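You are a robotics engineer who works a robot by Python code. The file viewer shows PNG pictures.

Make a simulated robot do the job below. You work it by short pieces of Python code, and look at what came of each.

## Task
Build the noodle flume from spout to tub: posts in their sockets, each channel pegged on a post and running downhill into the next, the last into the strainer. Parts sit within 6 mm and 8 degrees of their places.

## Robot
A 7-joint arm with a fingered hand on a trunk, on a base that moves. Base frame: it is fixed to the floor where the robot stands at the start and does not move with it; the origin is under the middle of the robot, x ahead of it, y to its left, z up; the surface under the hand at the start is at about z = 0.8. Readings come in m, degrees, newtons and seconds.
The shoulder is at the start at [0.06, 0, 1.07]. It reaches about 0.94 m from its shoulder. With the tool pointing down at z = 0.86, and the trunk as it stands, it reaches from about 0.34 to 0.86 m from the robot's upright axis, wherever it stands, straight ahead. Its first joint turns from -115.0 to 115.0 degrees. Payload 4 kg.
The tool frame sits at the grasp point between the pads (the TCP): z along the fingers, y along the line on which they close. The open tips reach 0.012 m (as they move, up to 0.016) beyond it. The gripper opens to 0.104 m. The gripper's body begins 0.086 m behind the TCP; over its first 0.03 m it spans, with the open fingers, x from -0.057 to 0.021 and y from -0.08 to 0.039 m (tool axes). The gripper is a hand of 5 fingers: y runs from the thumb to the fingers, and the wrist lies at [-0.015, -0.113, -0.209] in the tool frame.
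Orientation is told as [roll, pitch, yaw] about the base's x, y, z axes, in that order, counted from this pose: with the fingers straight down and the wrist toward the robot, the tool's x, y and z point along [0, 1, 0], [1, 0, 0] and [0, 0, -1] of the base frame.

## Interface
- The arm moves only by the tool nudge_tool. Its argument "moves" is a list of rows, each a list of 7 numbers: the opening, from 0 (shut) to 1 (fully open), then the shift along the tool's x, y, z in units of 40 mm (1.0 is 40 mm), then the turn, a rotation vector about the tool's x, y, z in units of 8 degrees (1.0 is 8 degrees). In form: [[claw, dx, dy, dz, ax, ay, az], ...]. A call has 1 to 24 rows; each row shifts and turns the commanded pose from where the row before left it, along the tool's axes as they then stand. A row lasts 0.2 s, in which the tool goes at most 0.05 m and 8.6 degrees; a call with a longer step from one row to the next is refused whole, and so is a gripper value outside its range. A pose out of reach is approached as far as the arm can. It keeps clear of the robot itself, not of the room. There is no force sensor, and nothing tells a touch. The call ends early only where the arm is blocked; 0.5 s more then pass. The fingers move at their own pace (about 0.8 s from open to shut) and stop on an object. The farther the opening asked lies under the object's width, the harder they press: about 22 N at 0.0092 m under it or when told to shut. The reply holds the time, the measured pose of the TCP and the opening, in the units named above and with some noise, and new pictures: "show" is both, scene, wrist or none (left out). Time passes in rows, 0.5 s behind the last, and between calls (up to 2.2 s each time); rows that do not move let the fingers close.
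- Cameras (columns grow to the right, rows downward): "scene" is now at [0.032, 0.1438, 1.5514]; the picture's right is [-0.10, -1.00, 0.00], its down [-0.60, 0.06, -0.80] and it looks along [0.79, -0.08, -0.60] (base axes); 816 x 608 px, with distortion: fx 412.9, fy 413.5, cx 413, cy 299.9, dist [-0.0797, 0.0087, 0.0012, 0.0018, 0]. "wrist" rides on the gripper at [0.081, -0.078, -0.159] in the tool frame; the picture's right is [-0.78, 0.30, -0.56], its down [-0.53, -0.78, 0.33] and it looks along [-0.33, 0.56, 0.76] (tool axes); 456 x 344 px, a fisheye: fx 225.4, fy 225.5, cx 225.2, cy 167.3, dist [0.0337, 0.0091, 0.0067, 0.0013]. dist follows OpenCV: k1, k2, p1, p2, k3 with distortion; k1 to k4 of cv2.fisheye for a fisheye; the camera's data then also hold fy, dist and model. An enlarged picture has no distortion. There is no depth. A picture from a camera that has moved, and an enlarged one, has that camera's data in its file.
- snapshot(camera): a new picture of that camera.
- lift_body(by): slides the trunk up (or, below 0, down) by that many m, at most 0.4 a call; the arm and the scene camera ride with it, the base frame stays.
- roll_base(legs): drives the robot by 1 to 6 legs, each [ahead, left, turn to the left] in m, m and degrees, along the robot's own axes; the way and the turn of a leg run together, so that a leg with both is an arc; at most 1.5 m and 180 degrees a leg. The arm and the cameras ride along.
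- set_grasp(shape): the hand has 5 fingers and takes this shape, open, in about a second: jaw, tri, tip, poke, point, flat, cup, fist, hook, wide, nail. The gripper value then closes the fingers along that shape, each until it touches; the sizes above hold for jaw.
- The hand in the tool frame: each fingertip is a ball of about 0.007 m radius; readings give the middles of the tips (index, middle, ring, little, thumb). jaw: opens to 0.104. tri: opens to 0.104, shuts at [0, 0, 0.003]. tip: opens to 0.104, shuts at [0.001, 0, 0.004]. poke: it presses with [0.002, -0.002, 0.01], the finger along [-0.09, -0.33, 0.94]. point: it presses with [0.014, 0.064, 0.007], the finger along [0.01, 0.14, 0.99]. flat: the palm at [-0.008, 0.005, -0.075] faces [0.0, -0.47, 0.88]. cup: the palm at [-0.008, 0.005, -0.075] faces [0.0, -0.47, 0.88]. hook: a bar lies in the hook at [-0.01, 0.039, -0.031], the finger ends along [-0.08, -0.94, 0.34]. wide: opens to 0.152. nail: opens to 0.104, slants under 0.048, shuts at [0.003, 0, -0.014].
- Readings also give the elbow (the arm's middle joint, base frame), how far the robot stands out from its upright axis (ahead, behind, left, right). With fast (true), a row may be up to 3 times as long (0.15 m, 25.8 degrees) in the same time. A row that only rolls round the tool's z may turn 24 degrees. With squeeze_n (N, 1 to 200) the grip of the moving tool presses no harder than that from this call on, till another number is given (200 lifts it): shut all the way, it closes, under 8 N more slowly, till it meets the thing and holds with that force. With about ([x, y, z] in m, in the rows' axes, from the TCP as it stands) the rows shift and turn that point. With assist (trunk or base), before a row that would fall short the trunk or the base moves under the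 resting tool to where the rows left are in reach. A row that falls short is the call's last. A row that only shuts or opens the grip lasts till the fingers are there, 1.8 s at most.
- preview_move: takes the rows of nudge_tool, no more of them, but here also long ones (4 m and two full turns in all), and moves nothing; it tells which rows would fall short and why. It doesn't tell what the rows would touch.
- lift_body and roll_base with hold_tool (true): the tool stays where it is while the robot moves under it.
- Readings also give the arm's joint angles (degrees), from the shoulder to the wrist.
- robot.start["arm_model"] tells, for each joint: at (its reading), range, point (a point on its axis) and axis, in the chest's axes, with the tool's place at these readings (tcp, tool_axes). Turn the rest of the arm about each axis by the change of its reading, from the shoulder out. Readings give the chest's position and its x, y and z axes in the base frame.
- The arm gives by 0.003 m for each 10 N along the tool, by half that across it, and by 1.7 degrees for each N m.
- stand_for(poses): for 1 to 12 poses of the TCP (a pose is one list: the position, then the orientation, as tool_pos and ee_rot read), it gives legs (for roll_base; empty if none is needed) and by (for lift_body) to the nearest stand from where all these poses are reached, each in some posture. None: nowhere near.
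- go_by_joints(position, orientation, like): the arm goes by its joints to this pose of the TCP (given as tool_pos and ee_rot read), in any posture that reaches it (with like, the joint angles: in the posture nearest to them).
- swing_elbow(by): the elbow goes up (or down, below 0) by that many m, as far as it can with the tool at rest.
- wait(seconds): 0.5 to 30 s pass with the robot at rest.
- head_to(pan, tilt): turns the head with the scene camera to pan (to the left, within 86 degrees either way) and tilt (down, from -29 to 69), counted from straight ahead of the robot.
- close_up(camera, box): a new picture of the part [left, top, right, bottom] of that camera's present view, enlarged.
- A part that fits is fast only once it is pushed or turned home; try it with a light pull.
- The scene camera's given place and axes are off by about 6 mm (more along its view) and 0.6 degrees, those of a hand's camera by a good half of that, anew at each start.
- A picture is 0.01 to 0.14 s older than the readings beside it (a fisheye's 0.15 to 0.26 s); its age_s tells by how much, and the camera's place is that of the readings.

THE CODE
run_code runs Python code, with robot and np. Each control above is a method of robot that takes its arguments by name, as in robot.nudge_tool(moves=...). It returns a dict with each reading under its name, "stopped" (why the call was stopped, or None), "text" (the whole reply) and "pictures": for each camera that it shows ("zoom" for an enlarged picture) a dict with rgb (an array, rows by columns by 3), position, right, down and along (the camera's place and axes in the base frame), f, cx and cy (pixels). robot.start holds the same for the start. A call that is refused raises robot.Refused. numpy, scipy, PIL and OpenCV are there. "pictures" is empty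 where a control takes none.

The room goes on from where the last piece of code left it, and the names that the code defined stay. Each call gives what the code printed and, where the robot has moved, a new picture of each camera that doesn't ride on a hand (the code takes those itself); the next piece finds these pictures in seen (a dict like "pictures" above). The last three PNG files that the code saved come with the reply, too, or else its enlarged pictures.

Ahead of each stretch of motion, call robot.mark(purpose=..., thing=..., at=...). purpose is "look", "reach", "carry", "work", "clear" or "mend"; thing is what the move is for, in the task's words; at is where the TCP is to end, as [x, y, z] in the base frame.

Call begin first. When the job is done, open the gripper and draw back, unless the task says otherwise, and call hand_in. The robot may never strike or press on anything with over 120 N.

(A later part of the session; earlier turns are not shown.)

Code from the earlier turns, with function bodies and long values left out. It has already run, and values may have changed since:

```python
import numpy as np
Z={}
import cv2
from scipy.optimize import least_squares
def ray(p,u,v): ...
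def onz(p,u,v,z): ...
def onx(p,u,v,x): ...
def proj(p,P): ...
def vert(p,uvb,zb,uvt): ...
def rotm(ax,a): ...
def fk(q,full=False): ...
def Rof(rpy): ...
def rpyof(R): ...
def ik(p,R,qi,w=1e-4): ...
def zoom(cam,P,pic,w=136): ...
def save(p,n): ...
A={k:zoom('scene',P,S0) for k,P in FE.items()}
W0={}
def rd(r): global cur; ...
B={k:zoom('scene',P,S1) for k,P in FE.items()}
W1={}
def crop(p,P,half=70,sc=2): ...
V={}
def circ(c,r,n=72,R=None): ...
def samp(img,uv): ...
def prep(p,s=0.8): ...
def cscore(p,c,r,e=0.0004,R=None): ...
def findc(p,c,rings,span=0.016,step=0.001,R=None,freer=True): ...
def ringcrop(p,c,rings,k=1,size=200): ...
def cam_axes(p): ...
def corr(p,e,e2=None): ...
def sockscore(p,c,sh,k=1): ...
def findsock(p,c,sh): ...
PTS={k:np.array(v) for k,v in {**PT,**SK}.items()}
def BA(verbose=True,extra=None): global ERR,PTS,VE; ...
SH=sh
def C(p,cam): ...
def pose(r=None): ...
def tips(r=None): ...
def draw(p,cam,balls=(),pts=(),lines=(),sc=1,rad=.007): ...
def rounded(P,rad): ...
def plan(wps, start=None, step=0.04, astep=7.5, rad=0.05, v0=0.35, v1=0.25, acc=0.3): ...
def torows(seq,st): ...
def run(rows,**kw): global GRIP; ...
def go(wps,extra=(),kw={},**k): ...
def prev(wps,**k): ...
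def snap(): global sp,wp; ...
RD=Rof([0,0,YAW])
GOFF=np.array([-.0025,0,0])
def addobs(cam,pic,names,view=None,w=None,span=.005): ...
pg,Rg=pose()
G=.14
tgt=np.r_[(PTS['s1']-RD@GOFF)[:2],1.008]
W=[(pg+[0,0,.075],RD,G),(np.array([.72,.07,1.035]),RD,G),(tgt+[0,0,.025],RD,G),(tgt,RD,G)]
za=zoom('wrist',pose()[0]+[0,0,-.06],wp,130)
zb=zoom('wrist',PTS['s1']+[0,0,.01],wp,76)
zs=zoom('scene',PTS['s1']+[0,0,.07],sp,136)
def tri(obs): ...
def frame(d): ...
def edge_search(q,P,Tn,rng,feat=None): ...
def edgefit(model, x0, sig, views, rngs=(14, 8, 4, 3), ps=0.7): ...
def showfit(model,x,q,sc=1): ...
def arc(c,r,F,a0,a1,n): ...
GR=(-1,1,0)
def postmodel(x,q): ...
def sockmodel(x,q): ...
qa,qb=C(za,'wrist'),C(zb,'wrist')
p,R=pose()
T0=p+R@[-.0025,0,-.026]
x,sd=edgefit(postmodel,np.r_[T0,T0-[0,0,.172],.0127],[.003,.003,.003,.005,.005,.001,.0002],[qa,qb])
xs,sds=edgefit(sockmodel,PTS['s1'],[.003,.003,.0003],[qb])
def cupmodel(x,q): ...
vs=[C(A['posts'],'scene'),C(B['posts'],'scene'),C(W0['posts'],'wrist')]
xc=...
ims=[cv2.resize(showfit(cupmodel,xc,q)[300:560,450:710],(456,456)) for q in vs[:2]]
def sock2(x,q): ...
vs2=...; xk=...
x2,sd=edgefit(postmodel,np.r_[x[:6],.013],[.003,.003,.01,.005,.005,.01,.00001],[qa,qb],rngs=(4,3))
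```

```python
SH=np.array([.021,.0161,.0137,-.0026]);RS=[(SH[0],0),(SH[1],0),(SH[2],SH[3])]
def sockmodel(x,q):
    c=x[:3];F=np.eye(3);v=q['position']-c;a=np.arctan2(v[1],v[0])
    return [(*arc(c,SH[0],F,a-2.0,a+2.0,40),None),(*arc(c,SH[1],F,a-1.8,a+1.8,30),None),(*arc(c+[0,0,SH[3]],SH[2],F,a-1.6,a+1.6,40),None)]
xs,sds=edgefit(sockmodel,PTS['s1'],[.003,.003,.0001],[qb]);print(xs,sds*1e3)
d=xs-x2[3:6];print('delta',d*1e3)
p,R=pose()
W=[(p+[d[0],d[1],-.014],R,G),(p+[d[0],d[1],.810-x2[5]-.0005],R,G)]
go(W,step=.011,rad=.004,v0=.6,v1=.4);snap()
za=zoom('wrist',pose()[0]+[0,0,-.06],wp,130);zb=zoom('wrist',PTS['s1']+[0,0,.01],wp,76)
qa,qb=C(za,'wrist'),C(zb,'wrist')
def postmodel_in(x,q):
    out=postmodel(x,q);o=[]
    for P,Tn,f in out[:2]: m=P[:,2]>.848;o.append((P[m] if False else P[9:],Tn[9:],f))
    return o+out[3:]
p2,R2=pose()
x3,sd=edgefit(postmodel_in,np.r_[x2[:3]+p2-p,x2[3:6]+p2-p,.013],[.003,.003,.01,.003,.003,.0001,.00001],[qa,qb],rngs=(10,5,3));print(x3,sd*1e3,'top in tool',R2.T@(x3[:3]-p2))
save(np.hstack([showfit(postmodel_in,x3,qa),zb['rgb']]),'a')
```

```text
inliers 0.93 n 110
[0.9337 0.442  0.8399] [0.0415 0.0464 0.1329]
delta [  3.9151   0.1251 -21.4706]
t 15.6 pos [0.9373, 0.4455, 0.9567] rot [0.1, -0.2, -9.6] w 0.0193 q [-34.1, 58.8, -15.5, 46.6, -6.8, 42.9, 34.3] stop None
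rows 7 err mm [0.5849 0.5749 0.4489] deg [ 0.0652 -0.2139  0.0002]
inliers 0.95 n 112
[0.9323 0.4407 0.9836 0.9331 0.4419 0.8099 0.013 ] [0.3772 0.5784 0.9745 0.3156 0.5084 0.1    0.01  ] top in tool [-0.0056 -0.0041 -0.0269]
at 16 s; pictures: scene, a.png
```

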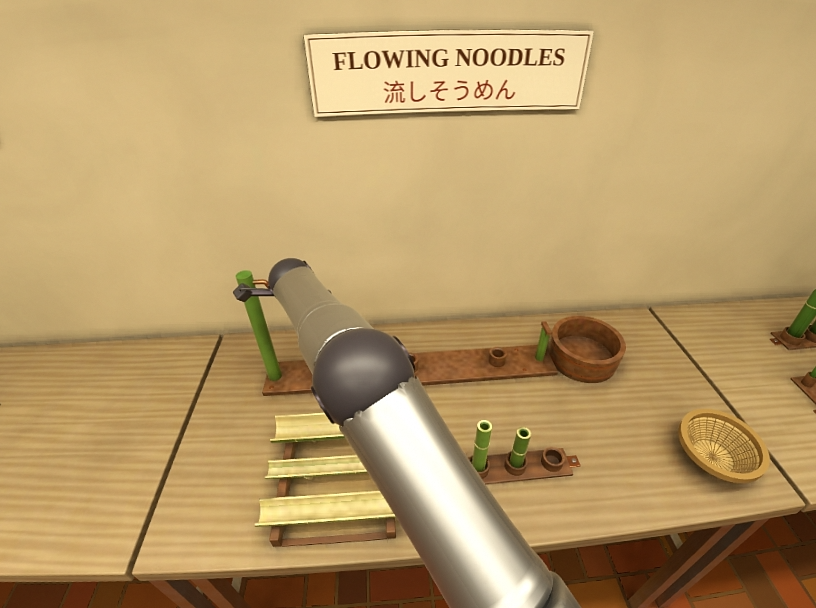

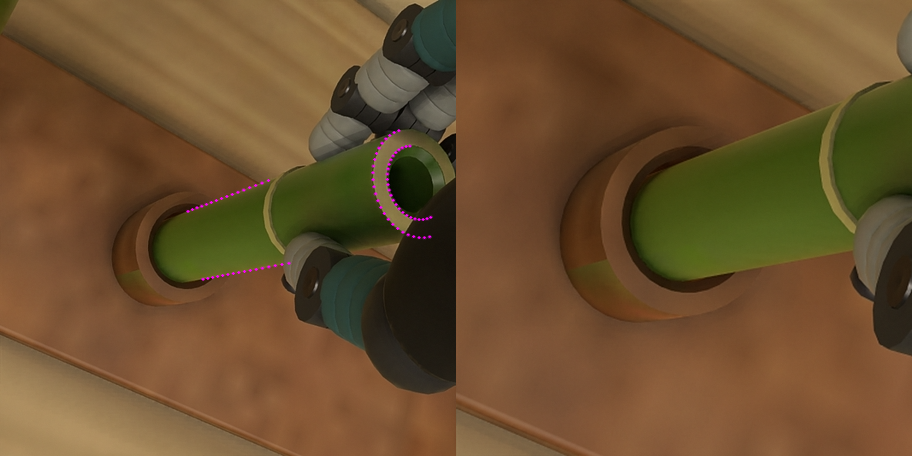

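```python
robot.mark(purpose='work',thing='tall post',at=(p2+[0,0,-.003]).tolist())
run([[G,0,0,.075,0,0,0]]);snap()
za=zoom('wrist',pose()[0]+[0,0,-.06],wp,130);qa=C(za,'wrist')
p3,R3=pose()
x4,sd=edgefit(postmodel_in,x3,[.003,.003,.01,.003,.003,.0001,.00001],[qa],rngs=(10,5,3));print(x4,sd*1e3,'top in tool',R3.T@(x4[:3]-p3),qa['position'],qb['position'])
save(showfit(postmodel_in,x4,qa),'a')
```

```text
t 16.2 pos [0.9372, 0.4452, 0.9562] rot [0.1, -0.3, -9.6] w 0.0193 q [-34.1, 58.7, -15.6, 46.9, -6.8, 42.6, 34.3] stop None
inliers 0.99 n 79
[0.9333 0.4412 0.9821 0.9341 0.4429 0.8099 0.013 ] [0.4239 0.6373 1.0616 0.4332 0.7137 0.1    0.01  ] top in tool [-0.0046 -0.003  -0.0259] [0.8742 0.5389 1.1134] [0.8735 0.5381 1.1151]
at 16 s; pictures: scene, a.png
```

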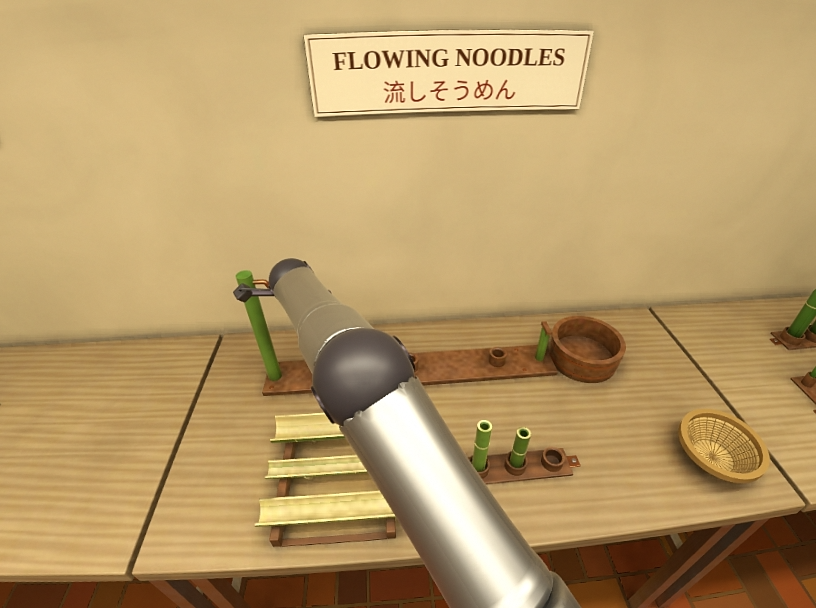

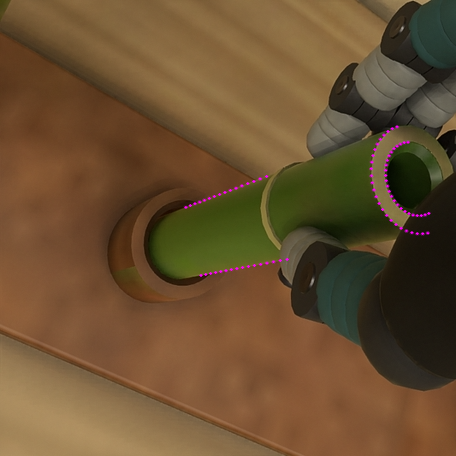

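```python
GOFF=np.array([-.0033,-.0025,0])
p,R=pose()
robot.mark(purpose='clear',thing='tall post',at=(p+[0,0,.07]).tolist())
run([[.45,0,0,0,0,0,0]])
p,R=pose()
tgt=PTS['pM']-RD@GOFF+[0,0,-.026]
robot.mark(purpose='reach',thing='middle post',at=tgt.tolist())
W=[(p+[0,0,.085],RD,.5),(tgt+[0,0,.10],RD,.5),(tgt,RD,.45)]
go(W,rad=[.035,.045],extra=[[G,0,0,0,0,0,0]],v1=.2,acc=.22);snap()
print(cur['fingertips'])
za=zoom('wrist',pose()[0]+[0,0,-.04],wp,130)
save(np.hstack([draw(za,'wrist',tips(),[PTS['pM']]),cv2.resize(wp['rgb'],(604,456))]),'a')
zs=zoom('scene',PTS['s1']+[0,0,.12],sp,200);save(zs,'b')
```

```text
t 17.5 pos [0.9359, 0.4457, 0.9507] rot [0.0, 0.1, -9.6] w 0.0474 q [-34.1, 58.8, -15.6, 47.2, -6.8, 42.4, 34.4] stop None
t 23.6 pos [0.6048, 0.1691, 0.9181] rot [0.0, 0.0, -9.6] w 0.0186 q [22.4, 12.9, 18.7, 132.0, 45.6, -1.7, -50.6] stop None
rows 19 err mm [-0.8986  2.0321 -0.5917] deg [0. 0. 0.]
[[0.0061, 0.0145, 0.0042], [-0.011, 0.0179, 0.0047], [-0.0273, 0.0118, 0.0017], [-0.0427, 0.015, -0.0119], [0.0002, -0.0161, 0.0035]]
at 24 s; pictures: scene, a.png, b.png
```

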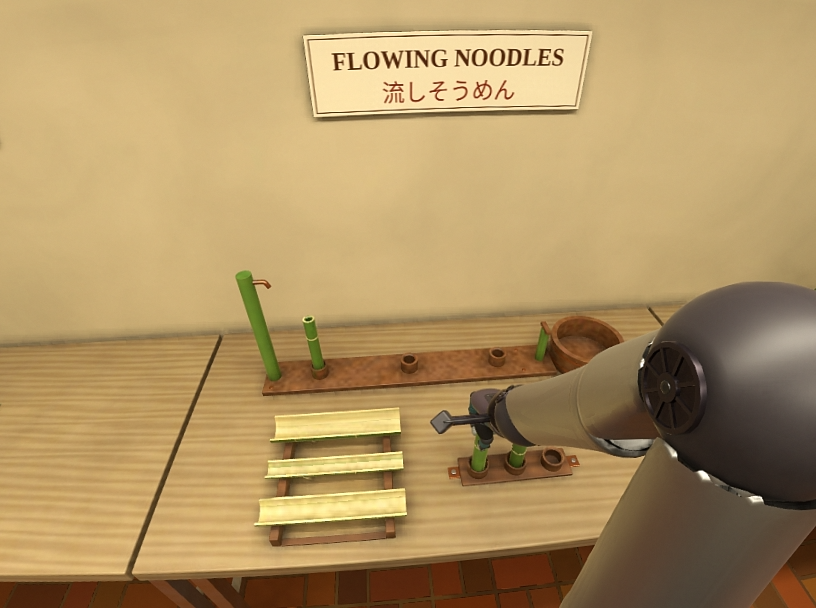

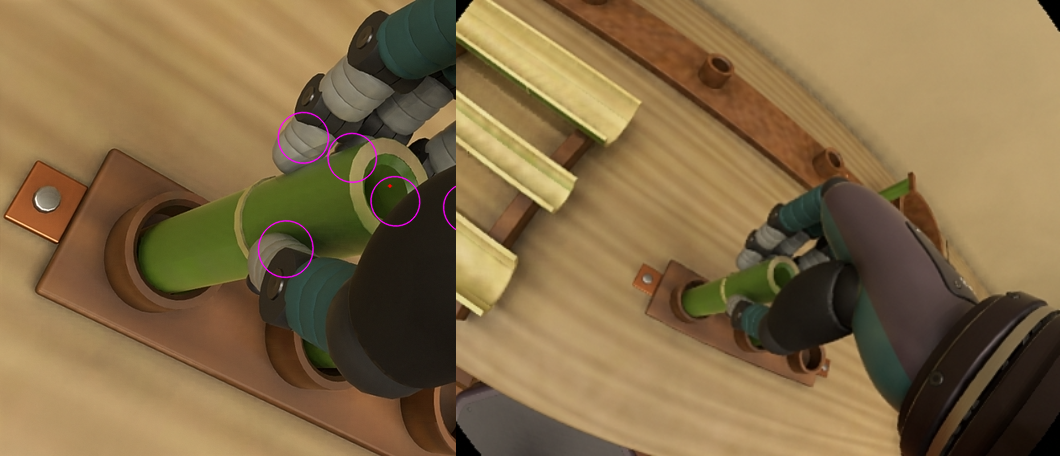

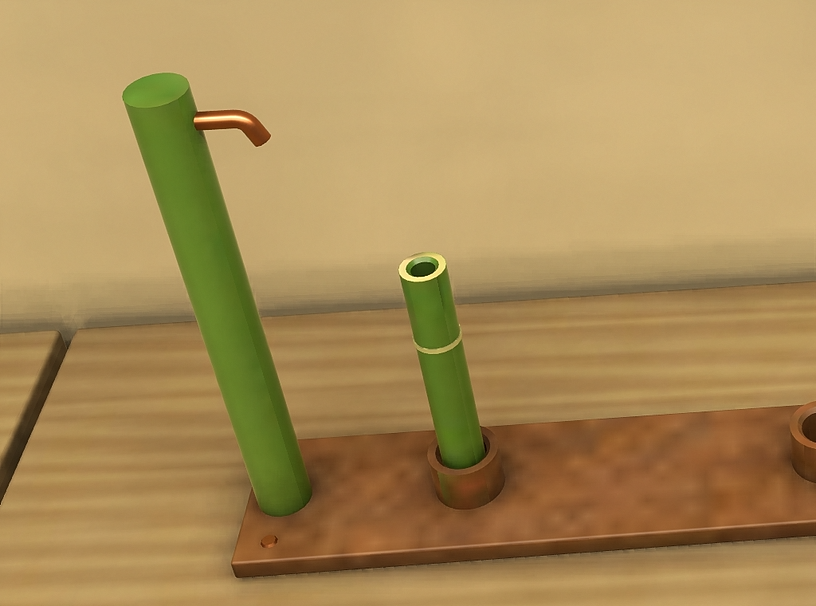

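```python
CH={}
CH['wA']=zoom('wrist',[.70,.31,.86],wp,100);CH['wB']=zoom('wrist',[.62,.31,.86],wp,100);CH['wC']=zoom('wrist',[.55,.33,.86],wp,80);CH['wfull']=wp
save(addobs('wrist',wp,['s2']),'c')
PTS['pL1']=np.r_[PTS['s1'][:2],.9825]
def hover_measure(sk,L):
    global za,zb,qa,qb
    snap();p,R=pose()
    za=zoom('wrist',p+[0,0,-.045],wp,130);zb=zoom('wrist',PTS[sk]+[0,0,.01],wp,76);qa,qb=C(za,'wrist'),C(zb,'wrist')
    T0=p+R@[-.004,-.003,-.026]
    def pm(x,q):
        out=postmodel(x,q);n=int(25*min(1,(L-.065)/L/.62))
        return [(P[:n],Tn[:n],f) for P,Tn,f in out[:2]]+out[2:]
    x,sd=edgefit(pm,np.r_[T0,T0-[0,0,L],.013],[.003,.003,.002,.005,.005,.001,.00001],[qa,qb]);print(x,sd*1e3)
    xs,sds=edgefit(sockmodel,PTS[sk],[.003,.003,.0001],[qb]);print(xs,sds*1e3)
    print('top tool',R.T@(x[:3]-p),'bot tool',R.T@(x[3:6]-p),'socket - bottom',(xs-x[3:6])*1e3,'L',np.linalg.norm(x[:3]-x[3:6]))
    save(np.hstack([showfit(pm,x,qa),showfit(lambda y,q:pm(x,q)+sockmodel(xs,q),x,qb)]),'a')
    return x,xs
pg,Rg=pose()
tgt=np.r_[(PTS['s2']-RD@GOFF)[:2],pg[2]+.054]
robot.mark(purpose='carry',thing='middle post',at=[*tgt[:2],pg[2]+.007])
W=[(pg+[0,0,.08],RD,G),(tgt+[0,0,.028],RD,G),(tgt,RD,G)]
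go(W,rad=[.04,.022])
x,xs=hover_measure('s2',.1415)
zs=zoom('scene',PTS['s2']+[0,0,.05],sp,136);save(draw(zs,'scene',[],[PTS['s2'],x[3:6]]),'b')
```

```text
s2 [1.1498 0.5777 0.    ] 0.999
t 27.0 pos [0.9011, 0.2294, 0.9749] rot [0.0, 0.1, -9.6] w 0.0182 q [-20.3, 45.6, -21.3, 69.1, 16.8, 31.2, -0.7] stop None
rows 13 err mm [ 1.4168 -1.7775  2.8   ] deg [ 0.0167  0.0986 -0.    ]
inliers 0.96 n 173
[0.8961 0.2241 1.0029 0.8948 0.2256 0.8594 0.013 ] [0.4388 0.6754 1.0787 0.1344 0.2212 0.6722 0.0099]
inliers 0.95 n 112
[0.8976 0.2281 0.8399] [0.0374 0.0463 0.1293]
top tool [-0.006  -0.0041 -0.028 ] bot tool [-0.0048 -0.0054  0.1156] socket - bottom [  2.7633   2.5214 -19.4492] L 0.14353067383741402
at 27 s; pictures: scene, c.png, a.png, b.png
```

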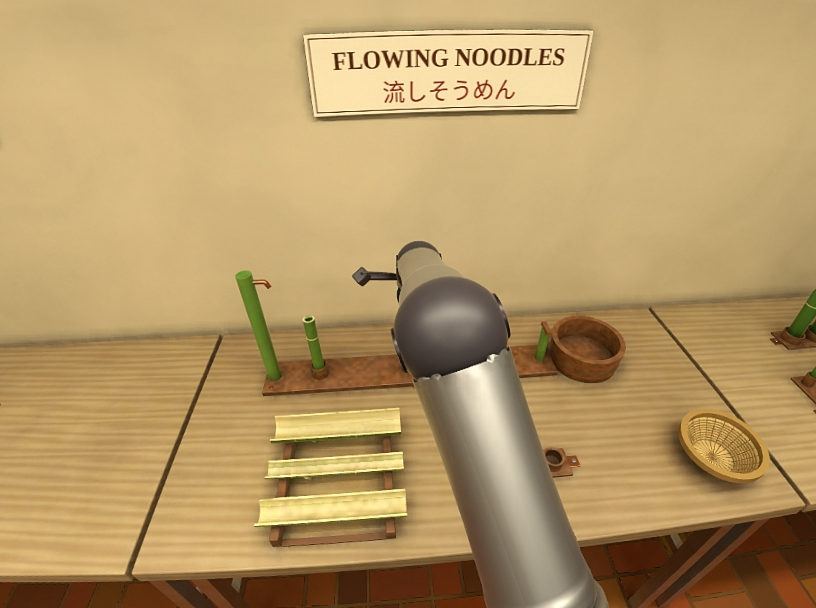

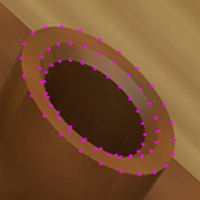

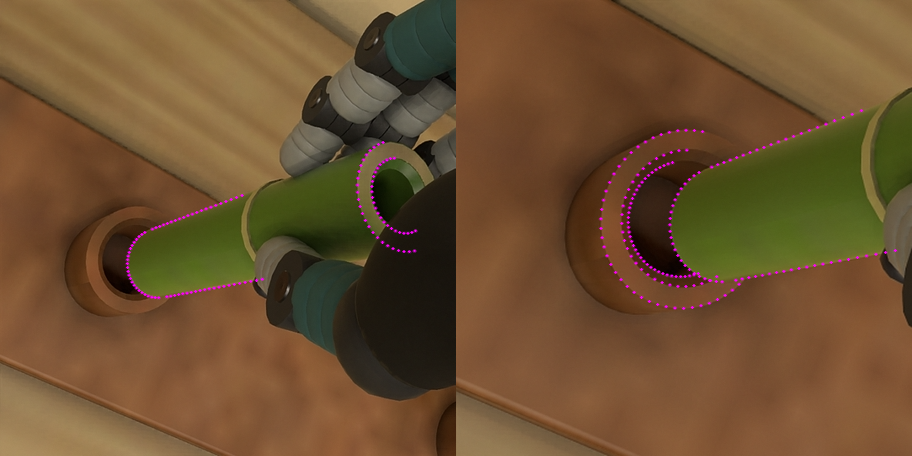

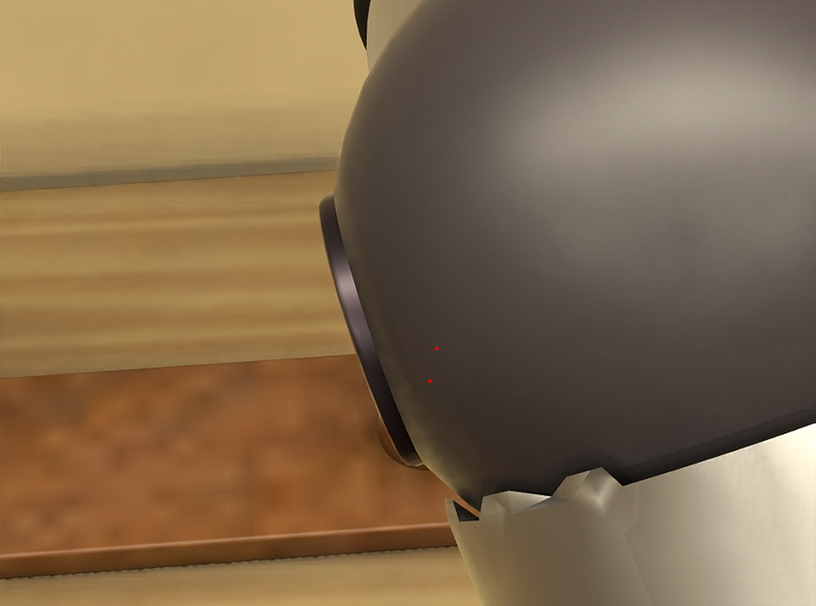

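```python
def seat(x,xs,sk,L):
    global qa,za,zb
    d=xs-x[3:6];p,R=pose()
    W=[(p+[d[0],d[1],d[2]+.007],R,G),(p+[d[0],d[1],.810-x[5]-.002],R,G)]
    go(W,step=.011,rad=.004,v0=.6,v1=.4);snap()
    za=zoom('wrist',pose()[0]+[0,0,-.045],wp,130);zb=zoom('wrist',PTS[sk]+[0,0,.01],wp,76)
    qa=C(za,'wrist');p2,R2=pose()
    def pm(x,q):
        out=postmodel(x,q);n=int(25*min(1,(L-.06)/L/.62));m=int(25*.04/L/.62)
        return [(P[m:n],Tn[m:n],f) for P,Tn,f in out[:2]]+out[3:]
    x3,sd=edgefit(pm,np.r_[x[:3]+p2-p,x[3:6]+p2-p,.013],[.003,.003,.01,.003,.003,.0001,.00001],[qa],rngs=(10,5,3));print(x3,sd*1e3,'top in tool',R2.T@(x3[:3]-p2))
    save(np.hstack([showfit(pm,x3,qa),zb['rgb']]),'a');return x3
x3=seat(x,xs,'s2',.1425)
```

```text
t 29.0 pos [0.9046, 0.2319, 0.9252] rot [0.1, -0.1, -9.6] w 0.0194 q [-19.7, 49.8, -19.6, 70.4, 17.5, 25.3, -0.9] stop None
rows 7 err mm [ 0.7367 -0.0214  1.652 ] deg [ 0.0652 -0.2139 -0.    ]
inliers 0.91 n 64
[0.9015 0.2245 0.9514 0.8982 0.228  0.8097 0.013 ] [0.644  1.0065 1.6078 0.5394 0.8699 0.1    0.01  ] top in tool [-0.0077 -0.0018 -0.0262]
at 29 s; pictures: scene, a.png
```

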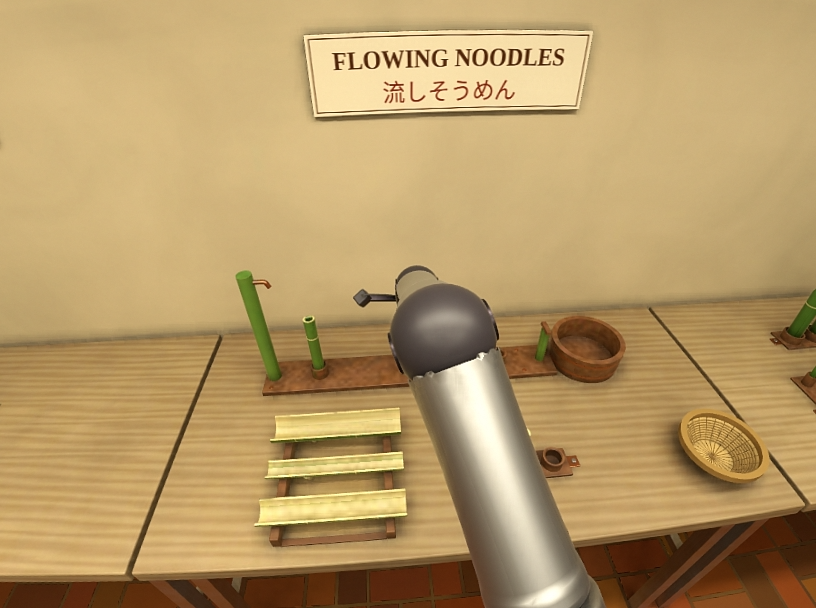

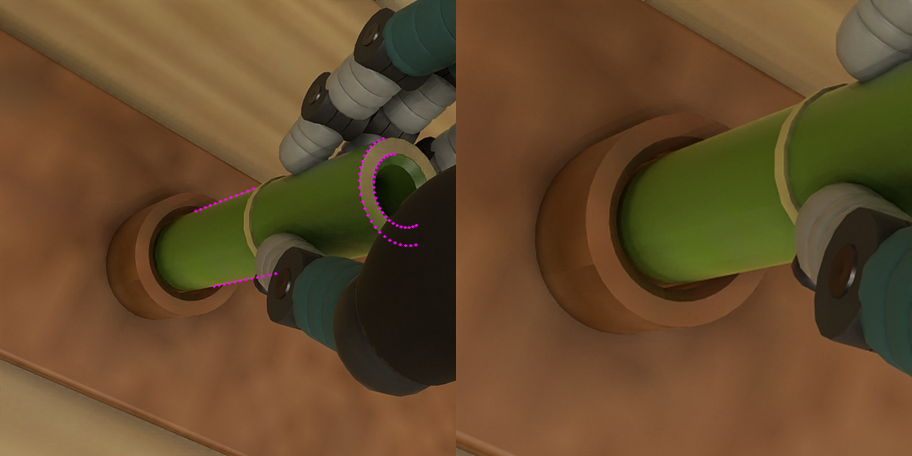

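```python
p,R=pose()
robot.mark(purpose='clear',thing='middle post',at=(p+[0,0,.07]).tolist())
run([[.45,0,0,0,0,0,0]])
p,R=pose()
tgt=PTS['pS']-RD@GOFF+[0,0,-.026]
robot.mark(purpose='reach',thing='short post',at=tgt.tolist())
W=[(p+[0,0,.085],RD,.5),(tgt+[0,0,.10],RD,.5),(tgt,RD,.45)]
go(W,rad=[.035,.045],extra=[[G,0,0,0,0,0,0]],v1=.2,acc=.22);snap()
print(cur['fingertips'])
za=zoom('wrist',pose()[0]+[0,0,-.03],wp,130)
save(np.hstack([draw(za,'wrist',tips(),[PTS['pS']]),cv2.resize(wp['rgb'],(604,456))]),'a')
```

```text
t 30.3 pos [0.9043, 0.2323, 0.9216] rot [0.0, 0.1, -9.5] w 0.0469 q [-19.6, 49.9, -19.5, 70.6, 17.5, 25.2, -1.0] stop None
t 35.2 pos [0.5903, 0.094, 0.8873] rot [0.0, -0.1, -9.7] w 0.018 q [22.5, 19.6, 2.5, 130.5, 117.2, 12.2, -133.7] stop None
rows 17 err mm [-2.6927  0.987  -0.5799] deg [-0.0168 -0.0986 -0.1   ]
[[0.0072, 0.0143, 0.0046], [-0.0124, 0.0168, 0.004], [-0.0265, 0.01, 0.0002], [-0.0418, 0.012, -0.0109], [0.0012, -0.0162, 0.0019]]
at 35 s; pictures: scene, a.png
```

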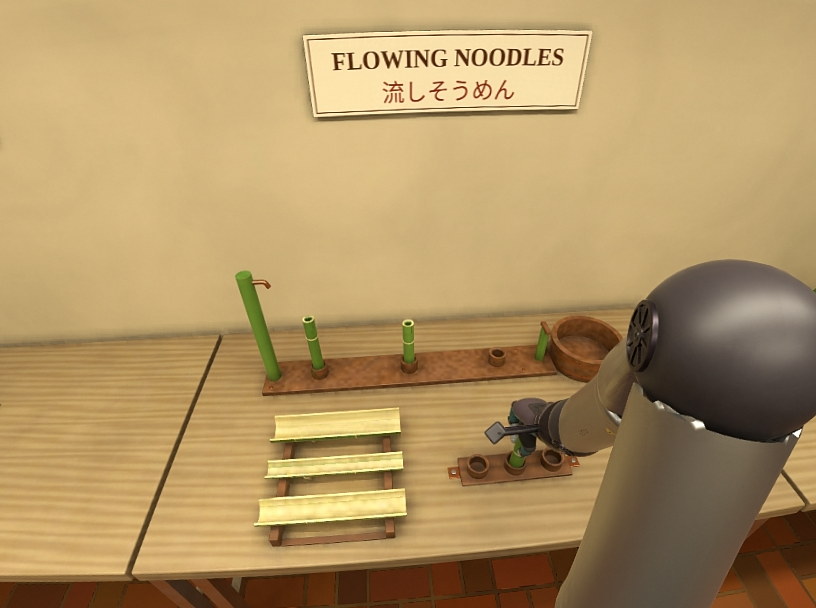

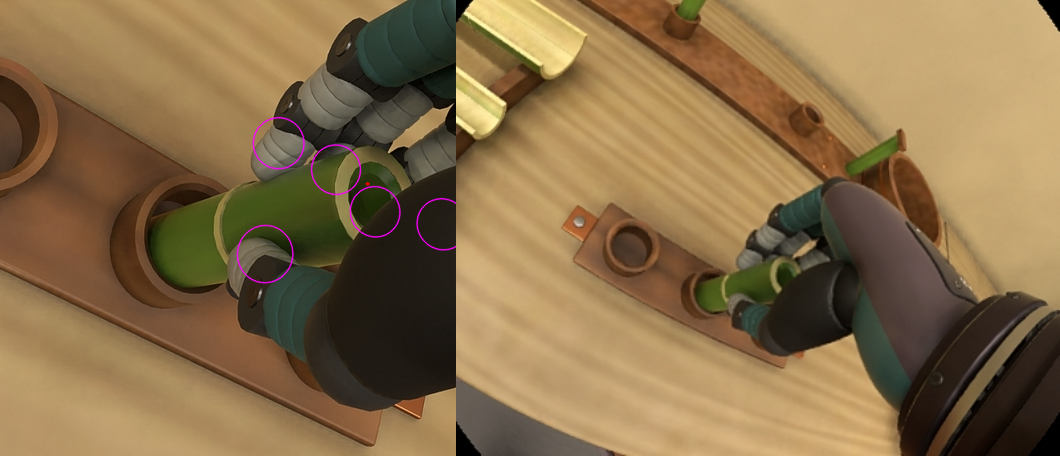

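```python
PTS['pM2']=np.r_[PTS['s2'][:2],.952]
save(addobs('scene',sp,['pL1','pM2']),'c')
CH['wD']=zoom('wrist',[.70,.29,.86],wp,80)
pg,Rg=pose()
tgt=np.r_[(PTS['s3']-RD@np.array([-.005,-.004,0]))[:2],pg[2]+.052]
robot.mark(purpose='carry',thing='short post',at=[*tgt[:2],pg[2]+.007])
W=[(pg+[0,0,.078],RD,G),(tgt+[0,0,.028],RD,G),(tgt,RD,G)]
go(W,rad=[.04,.022])
x,xs=hover_measure('s3',.1115)
```

```text
pL1 [0.7825 0.792  0.    ] 0.999
pM2 [0.8127 0.3592 0.    ] 1.002
t 38.4 pos [0.8689, 0.0156, 0.9362] rot [0.1, 0.0, -9.7] w 0.0175 q [5.6, 49.1, -14.3, 67.9, 35.0, 30.9, -35.7] stop None
rows 12 err mm [ 3.4303 -2.269  -3.1   ] deg [ 0.0986 -0.0168 -0.1   ]
inliers 0.64 n 142
[0.8656 0.0124 0.9659 0.8667 0.008  0.8539 0.013 ] [0.625  0.9487 1.5719 0.2719 0.4827 1.2676 0.0101]
inliers 0.98 n 111
[0.863  0.0125 0.8416] [0.0855 0.14   0.4401]
top tool [-0.0037 -0.0028 -0.0297] bot tool [-0.008  -0.0008  0.0823] socket - bottom [ -3.6933   4.5491 -12.331 ] L 0.11208227725473331
at 38 s; pictures: scene, c.png, a.png
```

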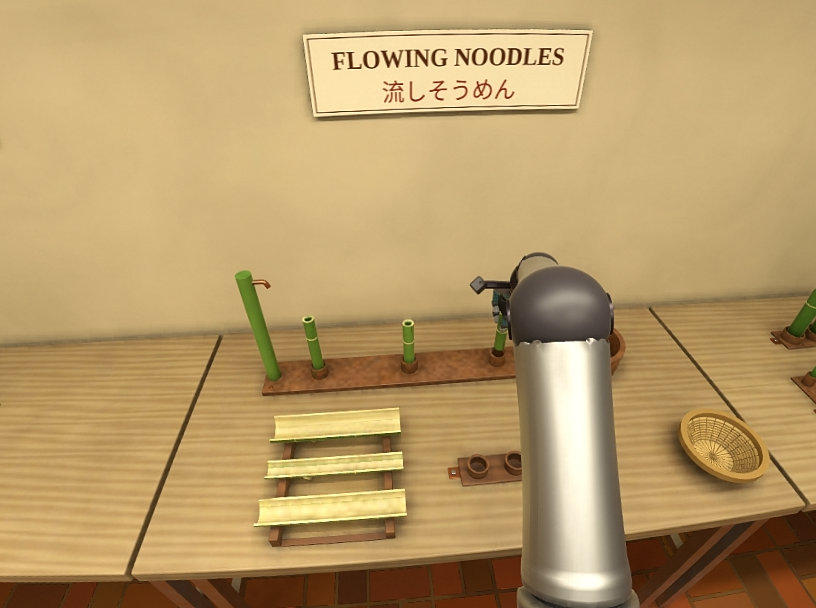

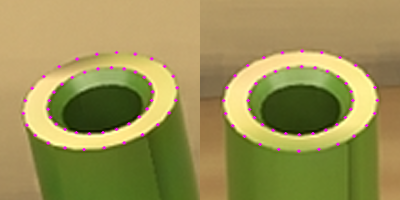

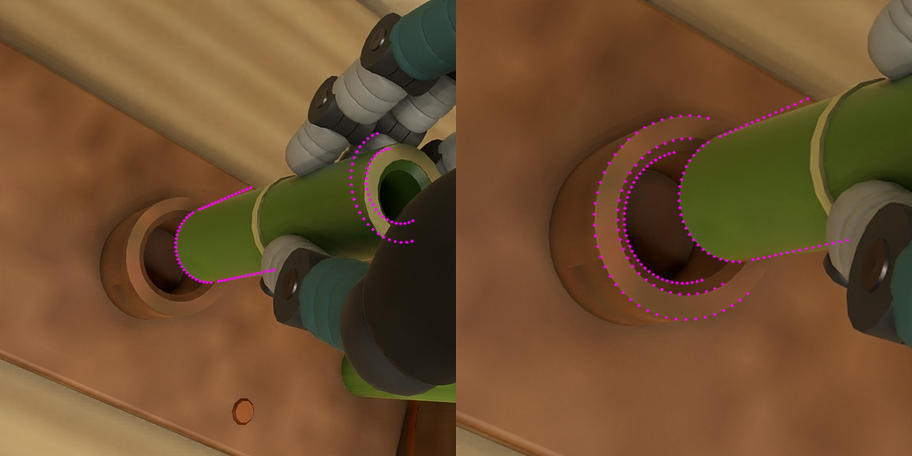

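```python
zs=zoom('scene',PTS['s3']+[0,0,.04],sp,136);qs=C(zs,'scene')
p,R=pose();L=.1115
def pm(x,q):
    out=postmodel(x,q);n=int(25*min(1,(L-.06)/L/.62))
    o=[(P[:n],Tn[:n],f) for P,Tn,f in out[:2]]+out[2:]
    return o[:3] if q is qs else o
T0=p+R@[-.009,-.004,-.027]
x,sd=edgefit(pm,np.r_[T0,T0-[0,0,L],.013],[.003,.003,.002,.005,.005,.002,.00001],[qa,qb],rngs=(10,6,4,3));print(x,sd*1e3)
print('top tool',R.T@(x[:3]-p),'bot tool',R.T@(x[3:6]-p),'socket - bottom',(xs-x[3:6])*1e3,'L',np.linalg.norm(x[:3]-x[3:6]))
save(np.hstack([showfit(pm,x,qa),showfit(lambda y,q:pm(x,q)+sockmodel(xs,q),x,qb)]),'a')
save(showfit(lambda y,q:pm(x,q)+sockmodel(xs,q),x,qs),'b')
xb,sd=edgefit(pm,x,[.003,.003,.002,.005,.005,.002,.00001],[qs],rngs=(8,4,3));xsb,_=edgefit(sockmodel,xs,[.003,.003,.0001],[qs]);print(xb,xsb,(xsb-xb[3:6])*1e3)
```

```text
inliers 0.99 n 152
[0.8645 0.0079 0.9645 0.8668 0.0083 0.8542 0.013 ] [0.4775 0.7215 1.1657 0.1813 0.2808 0.7405 0.0101]
top tool [-0.0083 -0.003  -0.0284] bot tool [-0.0077 -0.0008  0.082 ] socket - bottom [ -3.7592   4.1891 -12.6169] L 0.11039314703435377
inliers 0.98 n 68
inliers 0.96 n 111
[0.8758 0.002  0.9646 0.8809 0.001  0.8373 0.013 ] [0.8597 0.0144 0.8416] [-21.1921  13.384    4.2734]
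at 38 s; pictures: a.png, b.png
```

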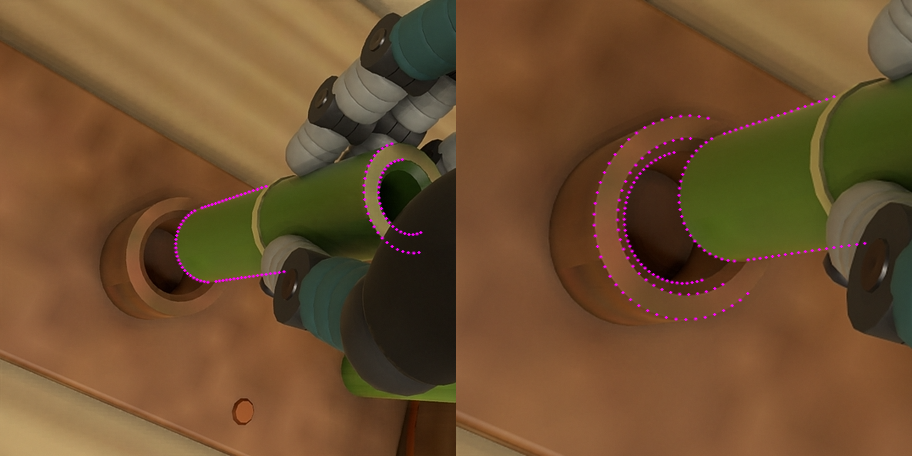

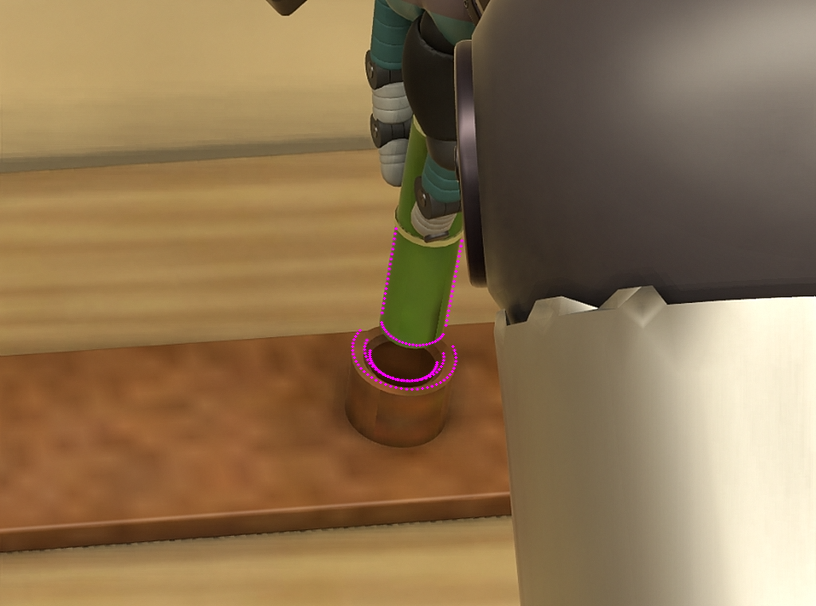

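```python
xs2=x[3:6]+np.array([-.0041,.0045,-.013]);x_=x.copy();x_[5]=.8535;xs2[2]=.8425
x3=seat(x_,xs2,'s3',.111)
zs=zoom('scene',PTS['s3']+[0,0,.04],sp,136);save(draw(zs,'scene',[],[PTS['s3'],x3[:3]]),'b')
```

```text
t 39.8 pos [0.8644, 0.0212, 0.8934] rot [0.0, -0.2, -9.7] w 0.0175 q [6.0, 51.6, -12.4, 71.1, 38.8, 25.2, -40.4] stop None
rows 6 err mm [-0.4  1.1  2.7] deg [-0.1323 -0.1803 -0.0002]
inliers 0.9 n 48
[0.8588 0.0139 0.9189 0.862  0.0138 0.8107 0.013 ] [0.6527 1.0722 1.6371 1.3899 2.0037 0.1    0.01  ] top in tool [-0.0081 -0.0042 -0.0255]
at 40 s; pictures: scene, a.png, b.png
```

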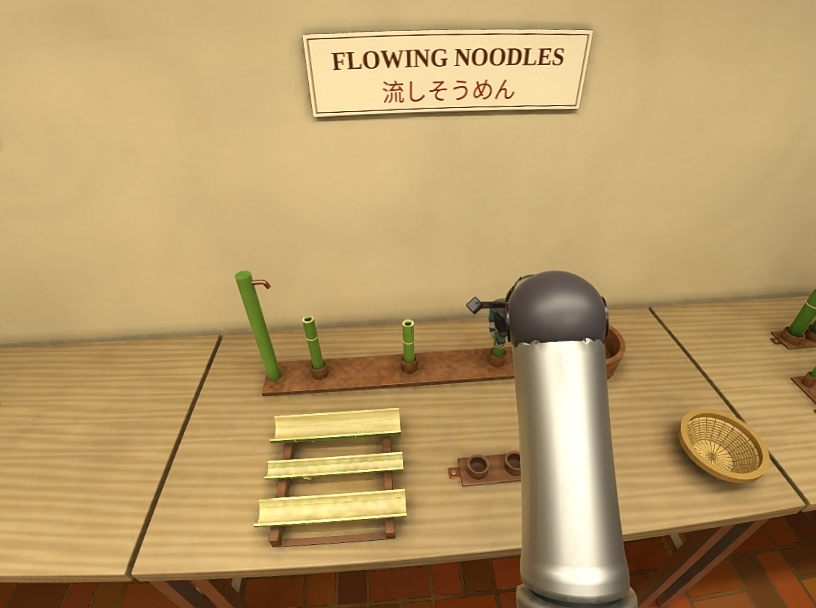

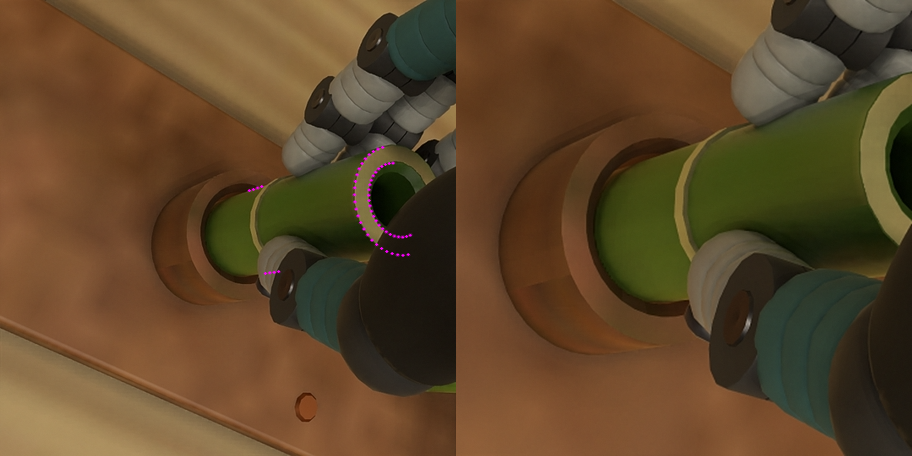

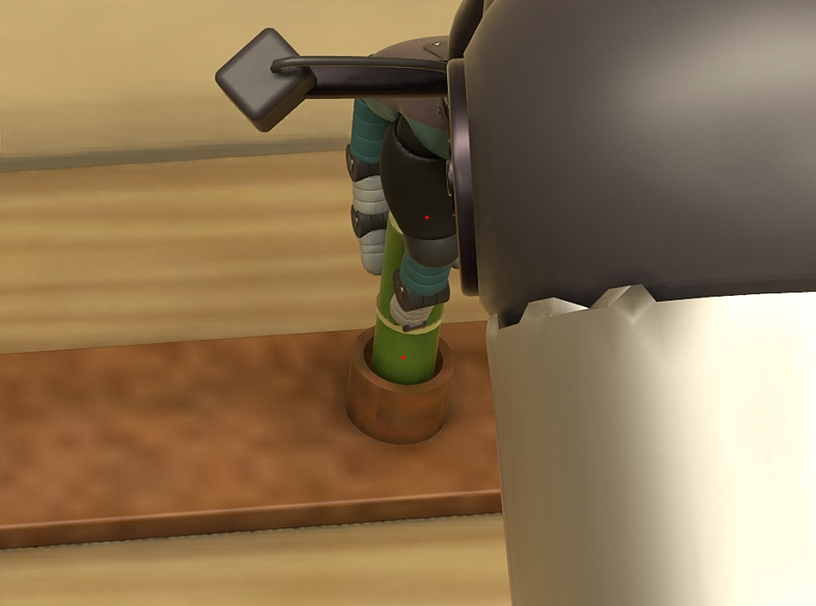

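```python
BA()
B['strn2']=zoom('scene',[.47,-.3,.84],sp,136)
def fitring(vs,c0,ro,ri,zlow):
    def m(x,q):
        c=x[:3];F=np.eye(3);v=q['position']-c;a=np.arctan2(v[1],v[0])
        return [(*arc(c,x[3],F,a-3.1,a+3.1,70),None),(*arc(c,x[4],F,a-3.1,a+3.1,70),None)]
    x,sd=edgefit(m,np.r_[c0,ro,ri],[.01,.01,.01,.01,.01],vs,rngs=(12,8,5,3));print(x,sd*1e3);return m,x
# rough from clicks
print(tri([(Z['strainer'],'scene',(399,303)),(W0['strn'],'wrist',(284,192))]),tri([(Z['strainer'],'scene',(349,381)),(W0['strn'],'wrist',(267,205))]))
print(tri([(A['tub'],'scene',(391,280)),(W0['tub'],'wrist',(327,317))]))
for z in(.845,):
    q=C(W0['strn'],'wrist');print([np.linalg.norm(onz(q,*a,z)-onz(q,*b,z)) for a,b in(((161,195),(408,195)),((181,195),(385,195)))])
q=C(A['tub'],'scene');print([np.linalg.norm(onz(q,*a,.86)-onz(q,*b,.86)) for a,b in(((188,260),(596,305)),((217,260),(566,298)))])
save(B['strn2'],'a');save(B['tub'],'b')
```

```text
code12:53: RuntimeWarning: invalid value encountered in sqrt
  sd=np.sqrt(np.diag(np.linalg.inv(s.jac.T@s.jac)));SE,SP,_=un(sd)
cost 10.768027527556693 n 31
scene [ 2.9399  0.8356 -8.5161] [-0.0973 -0.5035  0.6532] sd [2.5372 2.4706 3.3709]
wrist [-1.1124 -1.5631  0.7689] [-0.1987  0.0552 -0.2869] sd [1.9728 2.0166 2.9945]
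pL [0.5779 0.0166 0.976 ] [2.3146 2.0437 2.7241]
pL1 [0.9664 0.4469 0.9572] [nan nan nan]
pM [0.6029 0.1647 0.9448] [2.3481 2.1105 2.7487]
pM2 [0.933  0.2212 0.9215] [nan nan nan]
pS [0.5902 0.0906 0.9139] [2.3483 2.0848 2.7459]
s1 [0.9334 0.4437 0.8399] [2.6064 2.2949 3.0248]
s2 [0.8972 0.2289 0.8399] [2.4468 2.1183 3.0187]
s3 [0.861 0.014 0.84 ] [2.429  2.0392 3.0185]
worst [('s2', 11, np.float64(0.9)), ('s3', 1, np.float64(0.7)), ('s3', 0, np.float64(0.6)), ('s2', 3, np.float64(0.5))]
(array([ 0.4849, -0.3089,  0.858 ]), array([1.3, 1.3])) (array([ 0.493 , -0.3132,  0.8012]), array([0.5, 0.5]))
(array([ 0.8083, -0.2035,  0.8756]), array([0.6, 0.6]))
[np.float64(0.16518487497701925), np.float64(0.13578564026060627)]
[np.float64(0.17716657207645042), np.float64(0.15181882139282554)]
at 40 s; pictures: a.png, b.png
```

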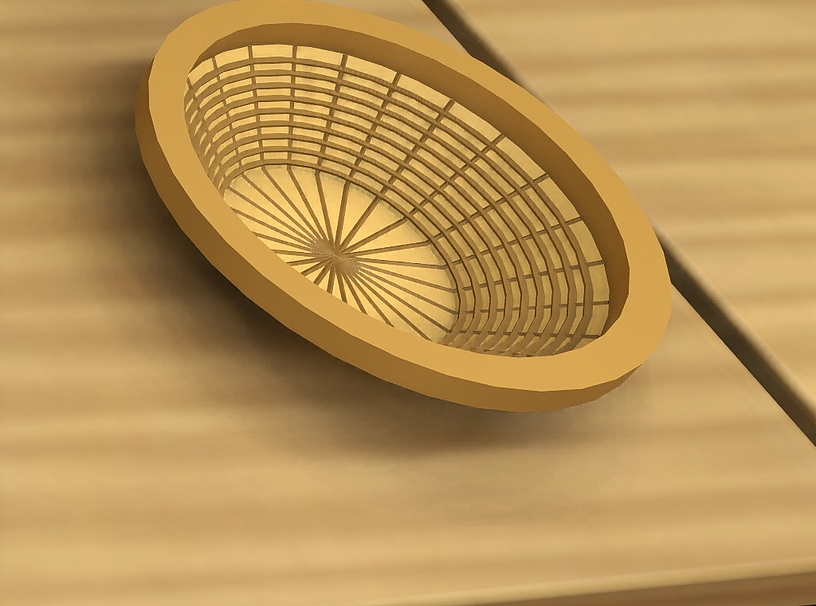

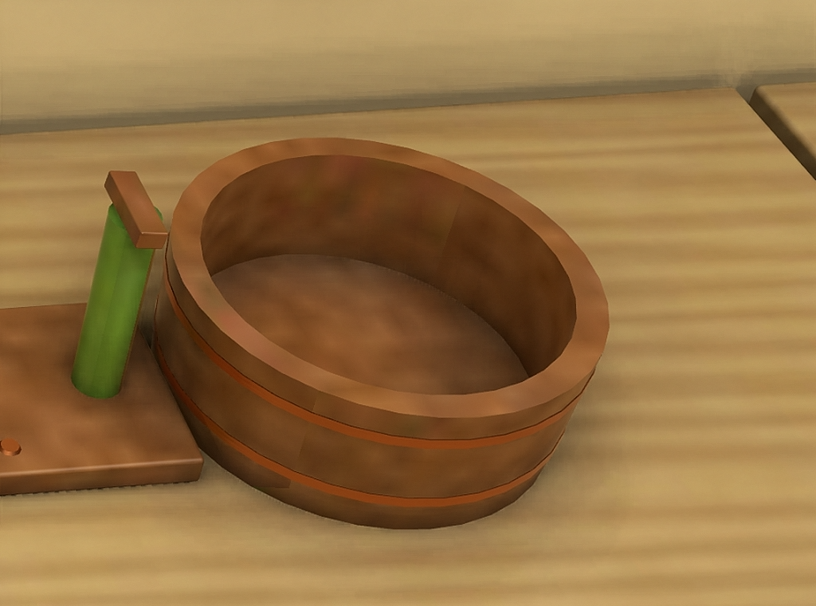

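```python
def ex(E,P):
    r=[]
    for a,b in(('pL1','s1'),('pM2','s2'),('pS3','s3')):
        if a in P:r+=list((P[a][:2]-P[b][:2])/.001)
    return np.array(r)
PTS['pL1']=np.r_[PTS['s1'][:2],.9825];PTS['pM2']=np.r_[PTS['s2'][:2],.952]
BA(extra=ex)
vs=[C(Z['strainer'],'scene'),C(B['strn2'],'scene'),C(W0['strn'],'wrist')]
m,xst=fitring(vs,[.492,-.313,.852],.0815,.067,0)
ims=[cv2.resize(showfit(m,xst,q),(456,456)) for q in vs]
vt=[C(A['tub'],'scene'),C(B['tub'],'scene'),C(W0['tub'],'wrist'),C(W1['tub'],'wrist')]
m,xtb=fitring(vt,[.821,-.21,.868],.087,.075,0)
ims2=[cv2.resize(showfit(m,xtb,q),(456,456)) for q in vt[1:]]
save(np.vstack([np.hstack(ims),np.hstack(ims2)]),'a')
```

```text
cost 10.833093361766732 n 31
scene [ 3.0187  0.7639 -8.454 ] [-0.1008 -0.5043  0.6571] sd [2.5338 2.4642 3.3688]
wrist [-1.1257 -1.6057  0.8347] [-0.1993  0.0516 -0.2858] sd [1.9748 2.0196 2.9909]
pL [0.5779 0.0166 0.976 ] [2.3113 2.0468 2.7237]
pL1 [0.9335 0.444  0.9832] [2.7781 2.3364 3.2666]
pM [0.603  0.1647 0.9447] [2.345  2.1137 2.7492]
pM2 [0.8973 0.229  0.9526] [2.6126 2.2206 3.3277]
pS [0.5902 0.0906 0.9139] [2.345  2.0876 2.7457]
s1 [0.9335 0.4438 0.8398] [2.5895 2.2906 3.0204]
s2 [0.8973 0.2289 0.8398] [2.4335 2.1183 3.0141]
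s3 [0.8611 0.014  0.8399] [2.4195 2.0404 3.0138]
worst [('s2', 11, np.float64(0.9)), ('s3', 1, np.float64(0.7)), ('s3', 0, np.float64(0.6)), ('s2', 3, np.float64(0.5))]
inliers 0.78 n 419
[ 0.4935 -0.3141  0.8541  0.0818  0.0698] [0.0702 0.0942 0.123  0.0351 0.0364]
inliers 0.81 n 565
[ 0.8237 -0.2077  0.8664  0.0877  0.0752] [0.1328 0.1007 0.1354 0.05   0.0486]
at 40 s; pictures: a.png
```

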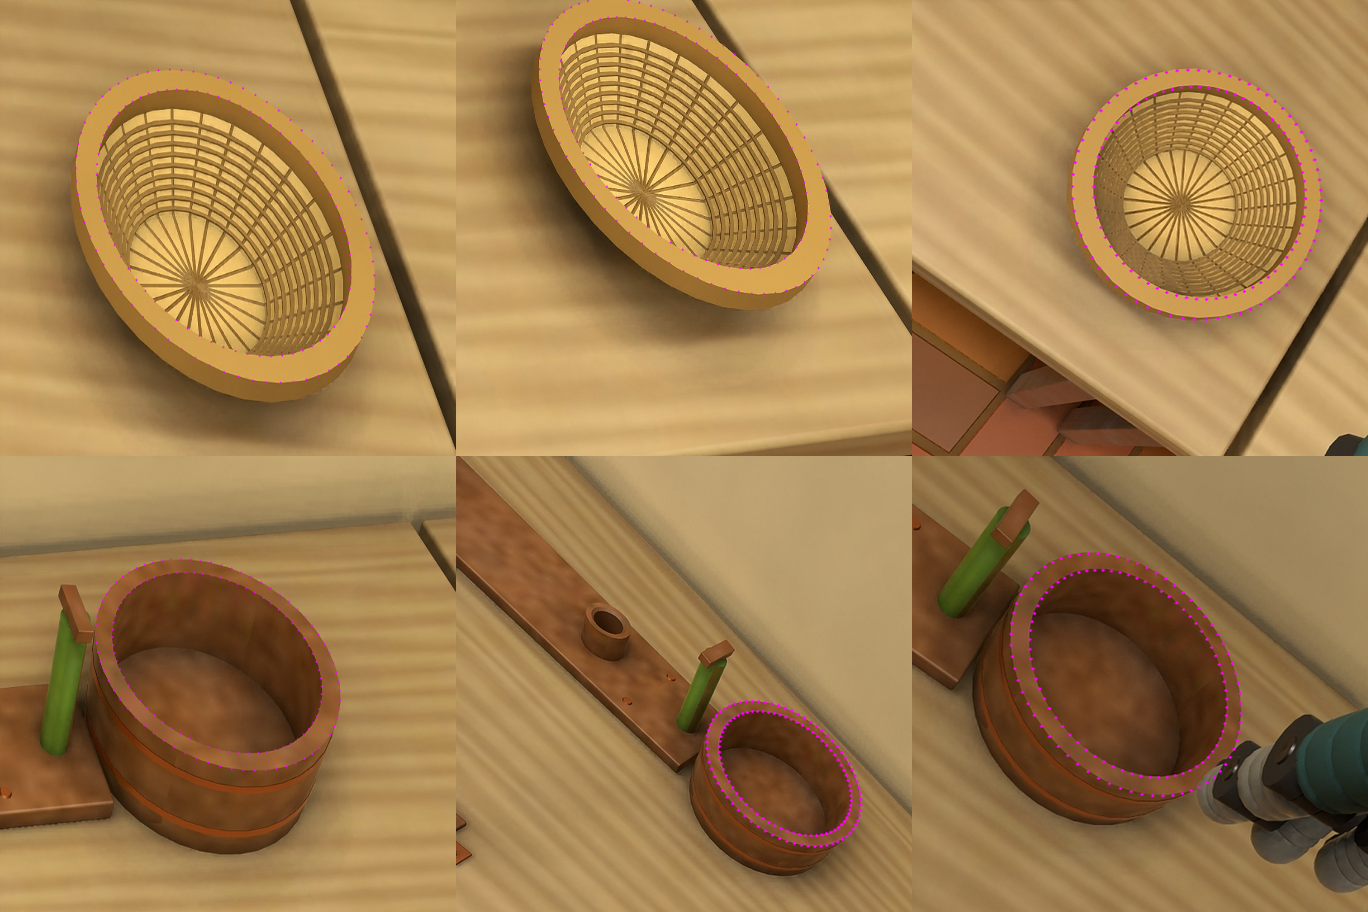

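```python
p,R=pose()
robot.mark(purpose='clear',thing='short post',at=(p+[0,0,.07]).tolist())
run([[.45,0,0,0,0,0,0]])
p,R=pose()
RS_=Rof([0,0,-35]);SOFF=np.array([-.005,.076,-.0035])  # strainer rim-top centre in tool frame
tgt=xst[:3]-RS_@SOFF
robot.mark(purpose='reach',thing='strainer',at=tgt.tolist())
W=[(p+[0,0,.085],RD,.45),(tgt+[0,0,.09],RS_,.42),(tgt+[0,0,.025],RS_,.42)]
prev(W,rad=[.035,.045])
go(W,rad=[.035,.045],v1=.25,acc=.25);snap()
za=zoom('wrist',xst[:3],wp,260);qa=C(za,'wrist')
save(np.hstack([draw(za,'wrist',tips(),[],[circ(xst[:3],xst[3]),circ(xst[:3],xst[4])]),draw(wp,'wrist',[],[],[circ(xst[:3],xst[3]),circ(xst[:3],xst[4])],sc=456/344)]),'a')
PTS['pS3']=np.r_[PTS['s3'][:2],.9215]
save(addobs('scene',sp,['pL1','pM2','pS3']),'c')
```

```text
t 41.0 pos [0.8643, 0.0229, 0.8919] rot [0.0, 0.0, -9.7] w 0.0459 q [6.0, 51.8, -12.3, 71.1, 38.8, 25.2, -40.4] stop None
19 every row is in reach
fingertips at the last pose, as now bent (base frame): [[0.462, -0.28, 0.872], [0.453, -0.295, 0.872], [0.444, -0.308, 0.876], [0.436, -0.322, 0.888], [0.409, -0.25, 0.873]]
t 45.4 pos [0.4336, -0.2697, 0.8779] rot [0.3, -0.2, -34.6] w 0.0443 q [64.2, 40.1, -4.7, 95.8, 64.1, 29.8, -94.5] stop None
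rows 19 err mm [-0.5304 -3.2409  2.3086] deg [ 0.1322 -0.3354  0.4005]
pL1 [0.0905 0.3376 0.    ] 0.999
pM2 [-0.0783  0.1603  0.    ] 1.001
pS3 [ 0.2601 -0.2805  0.    ] 1.001
at 46 s; pictures: scene, a.png, c.png
```

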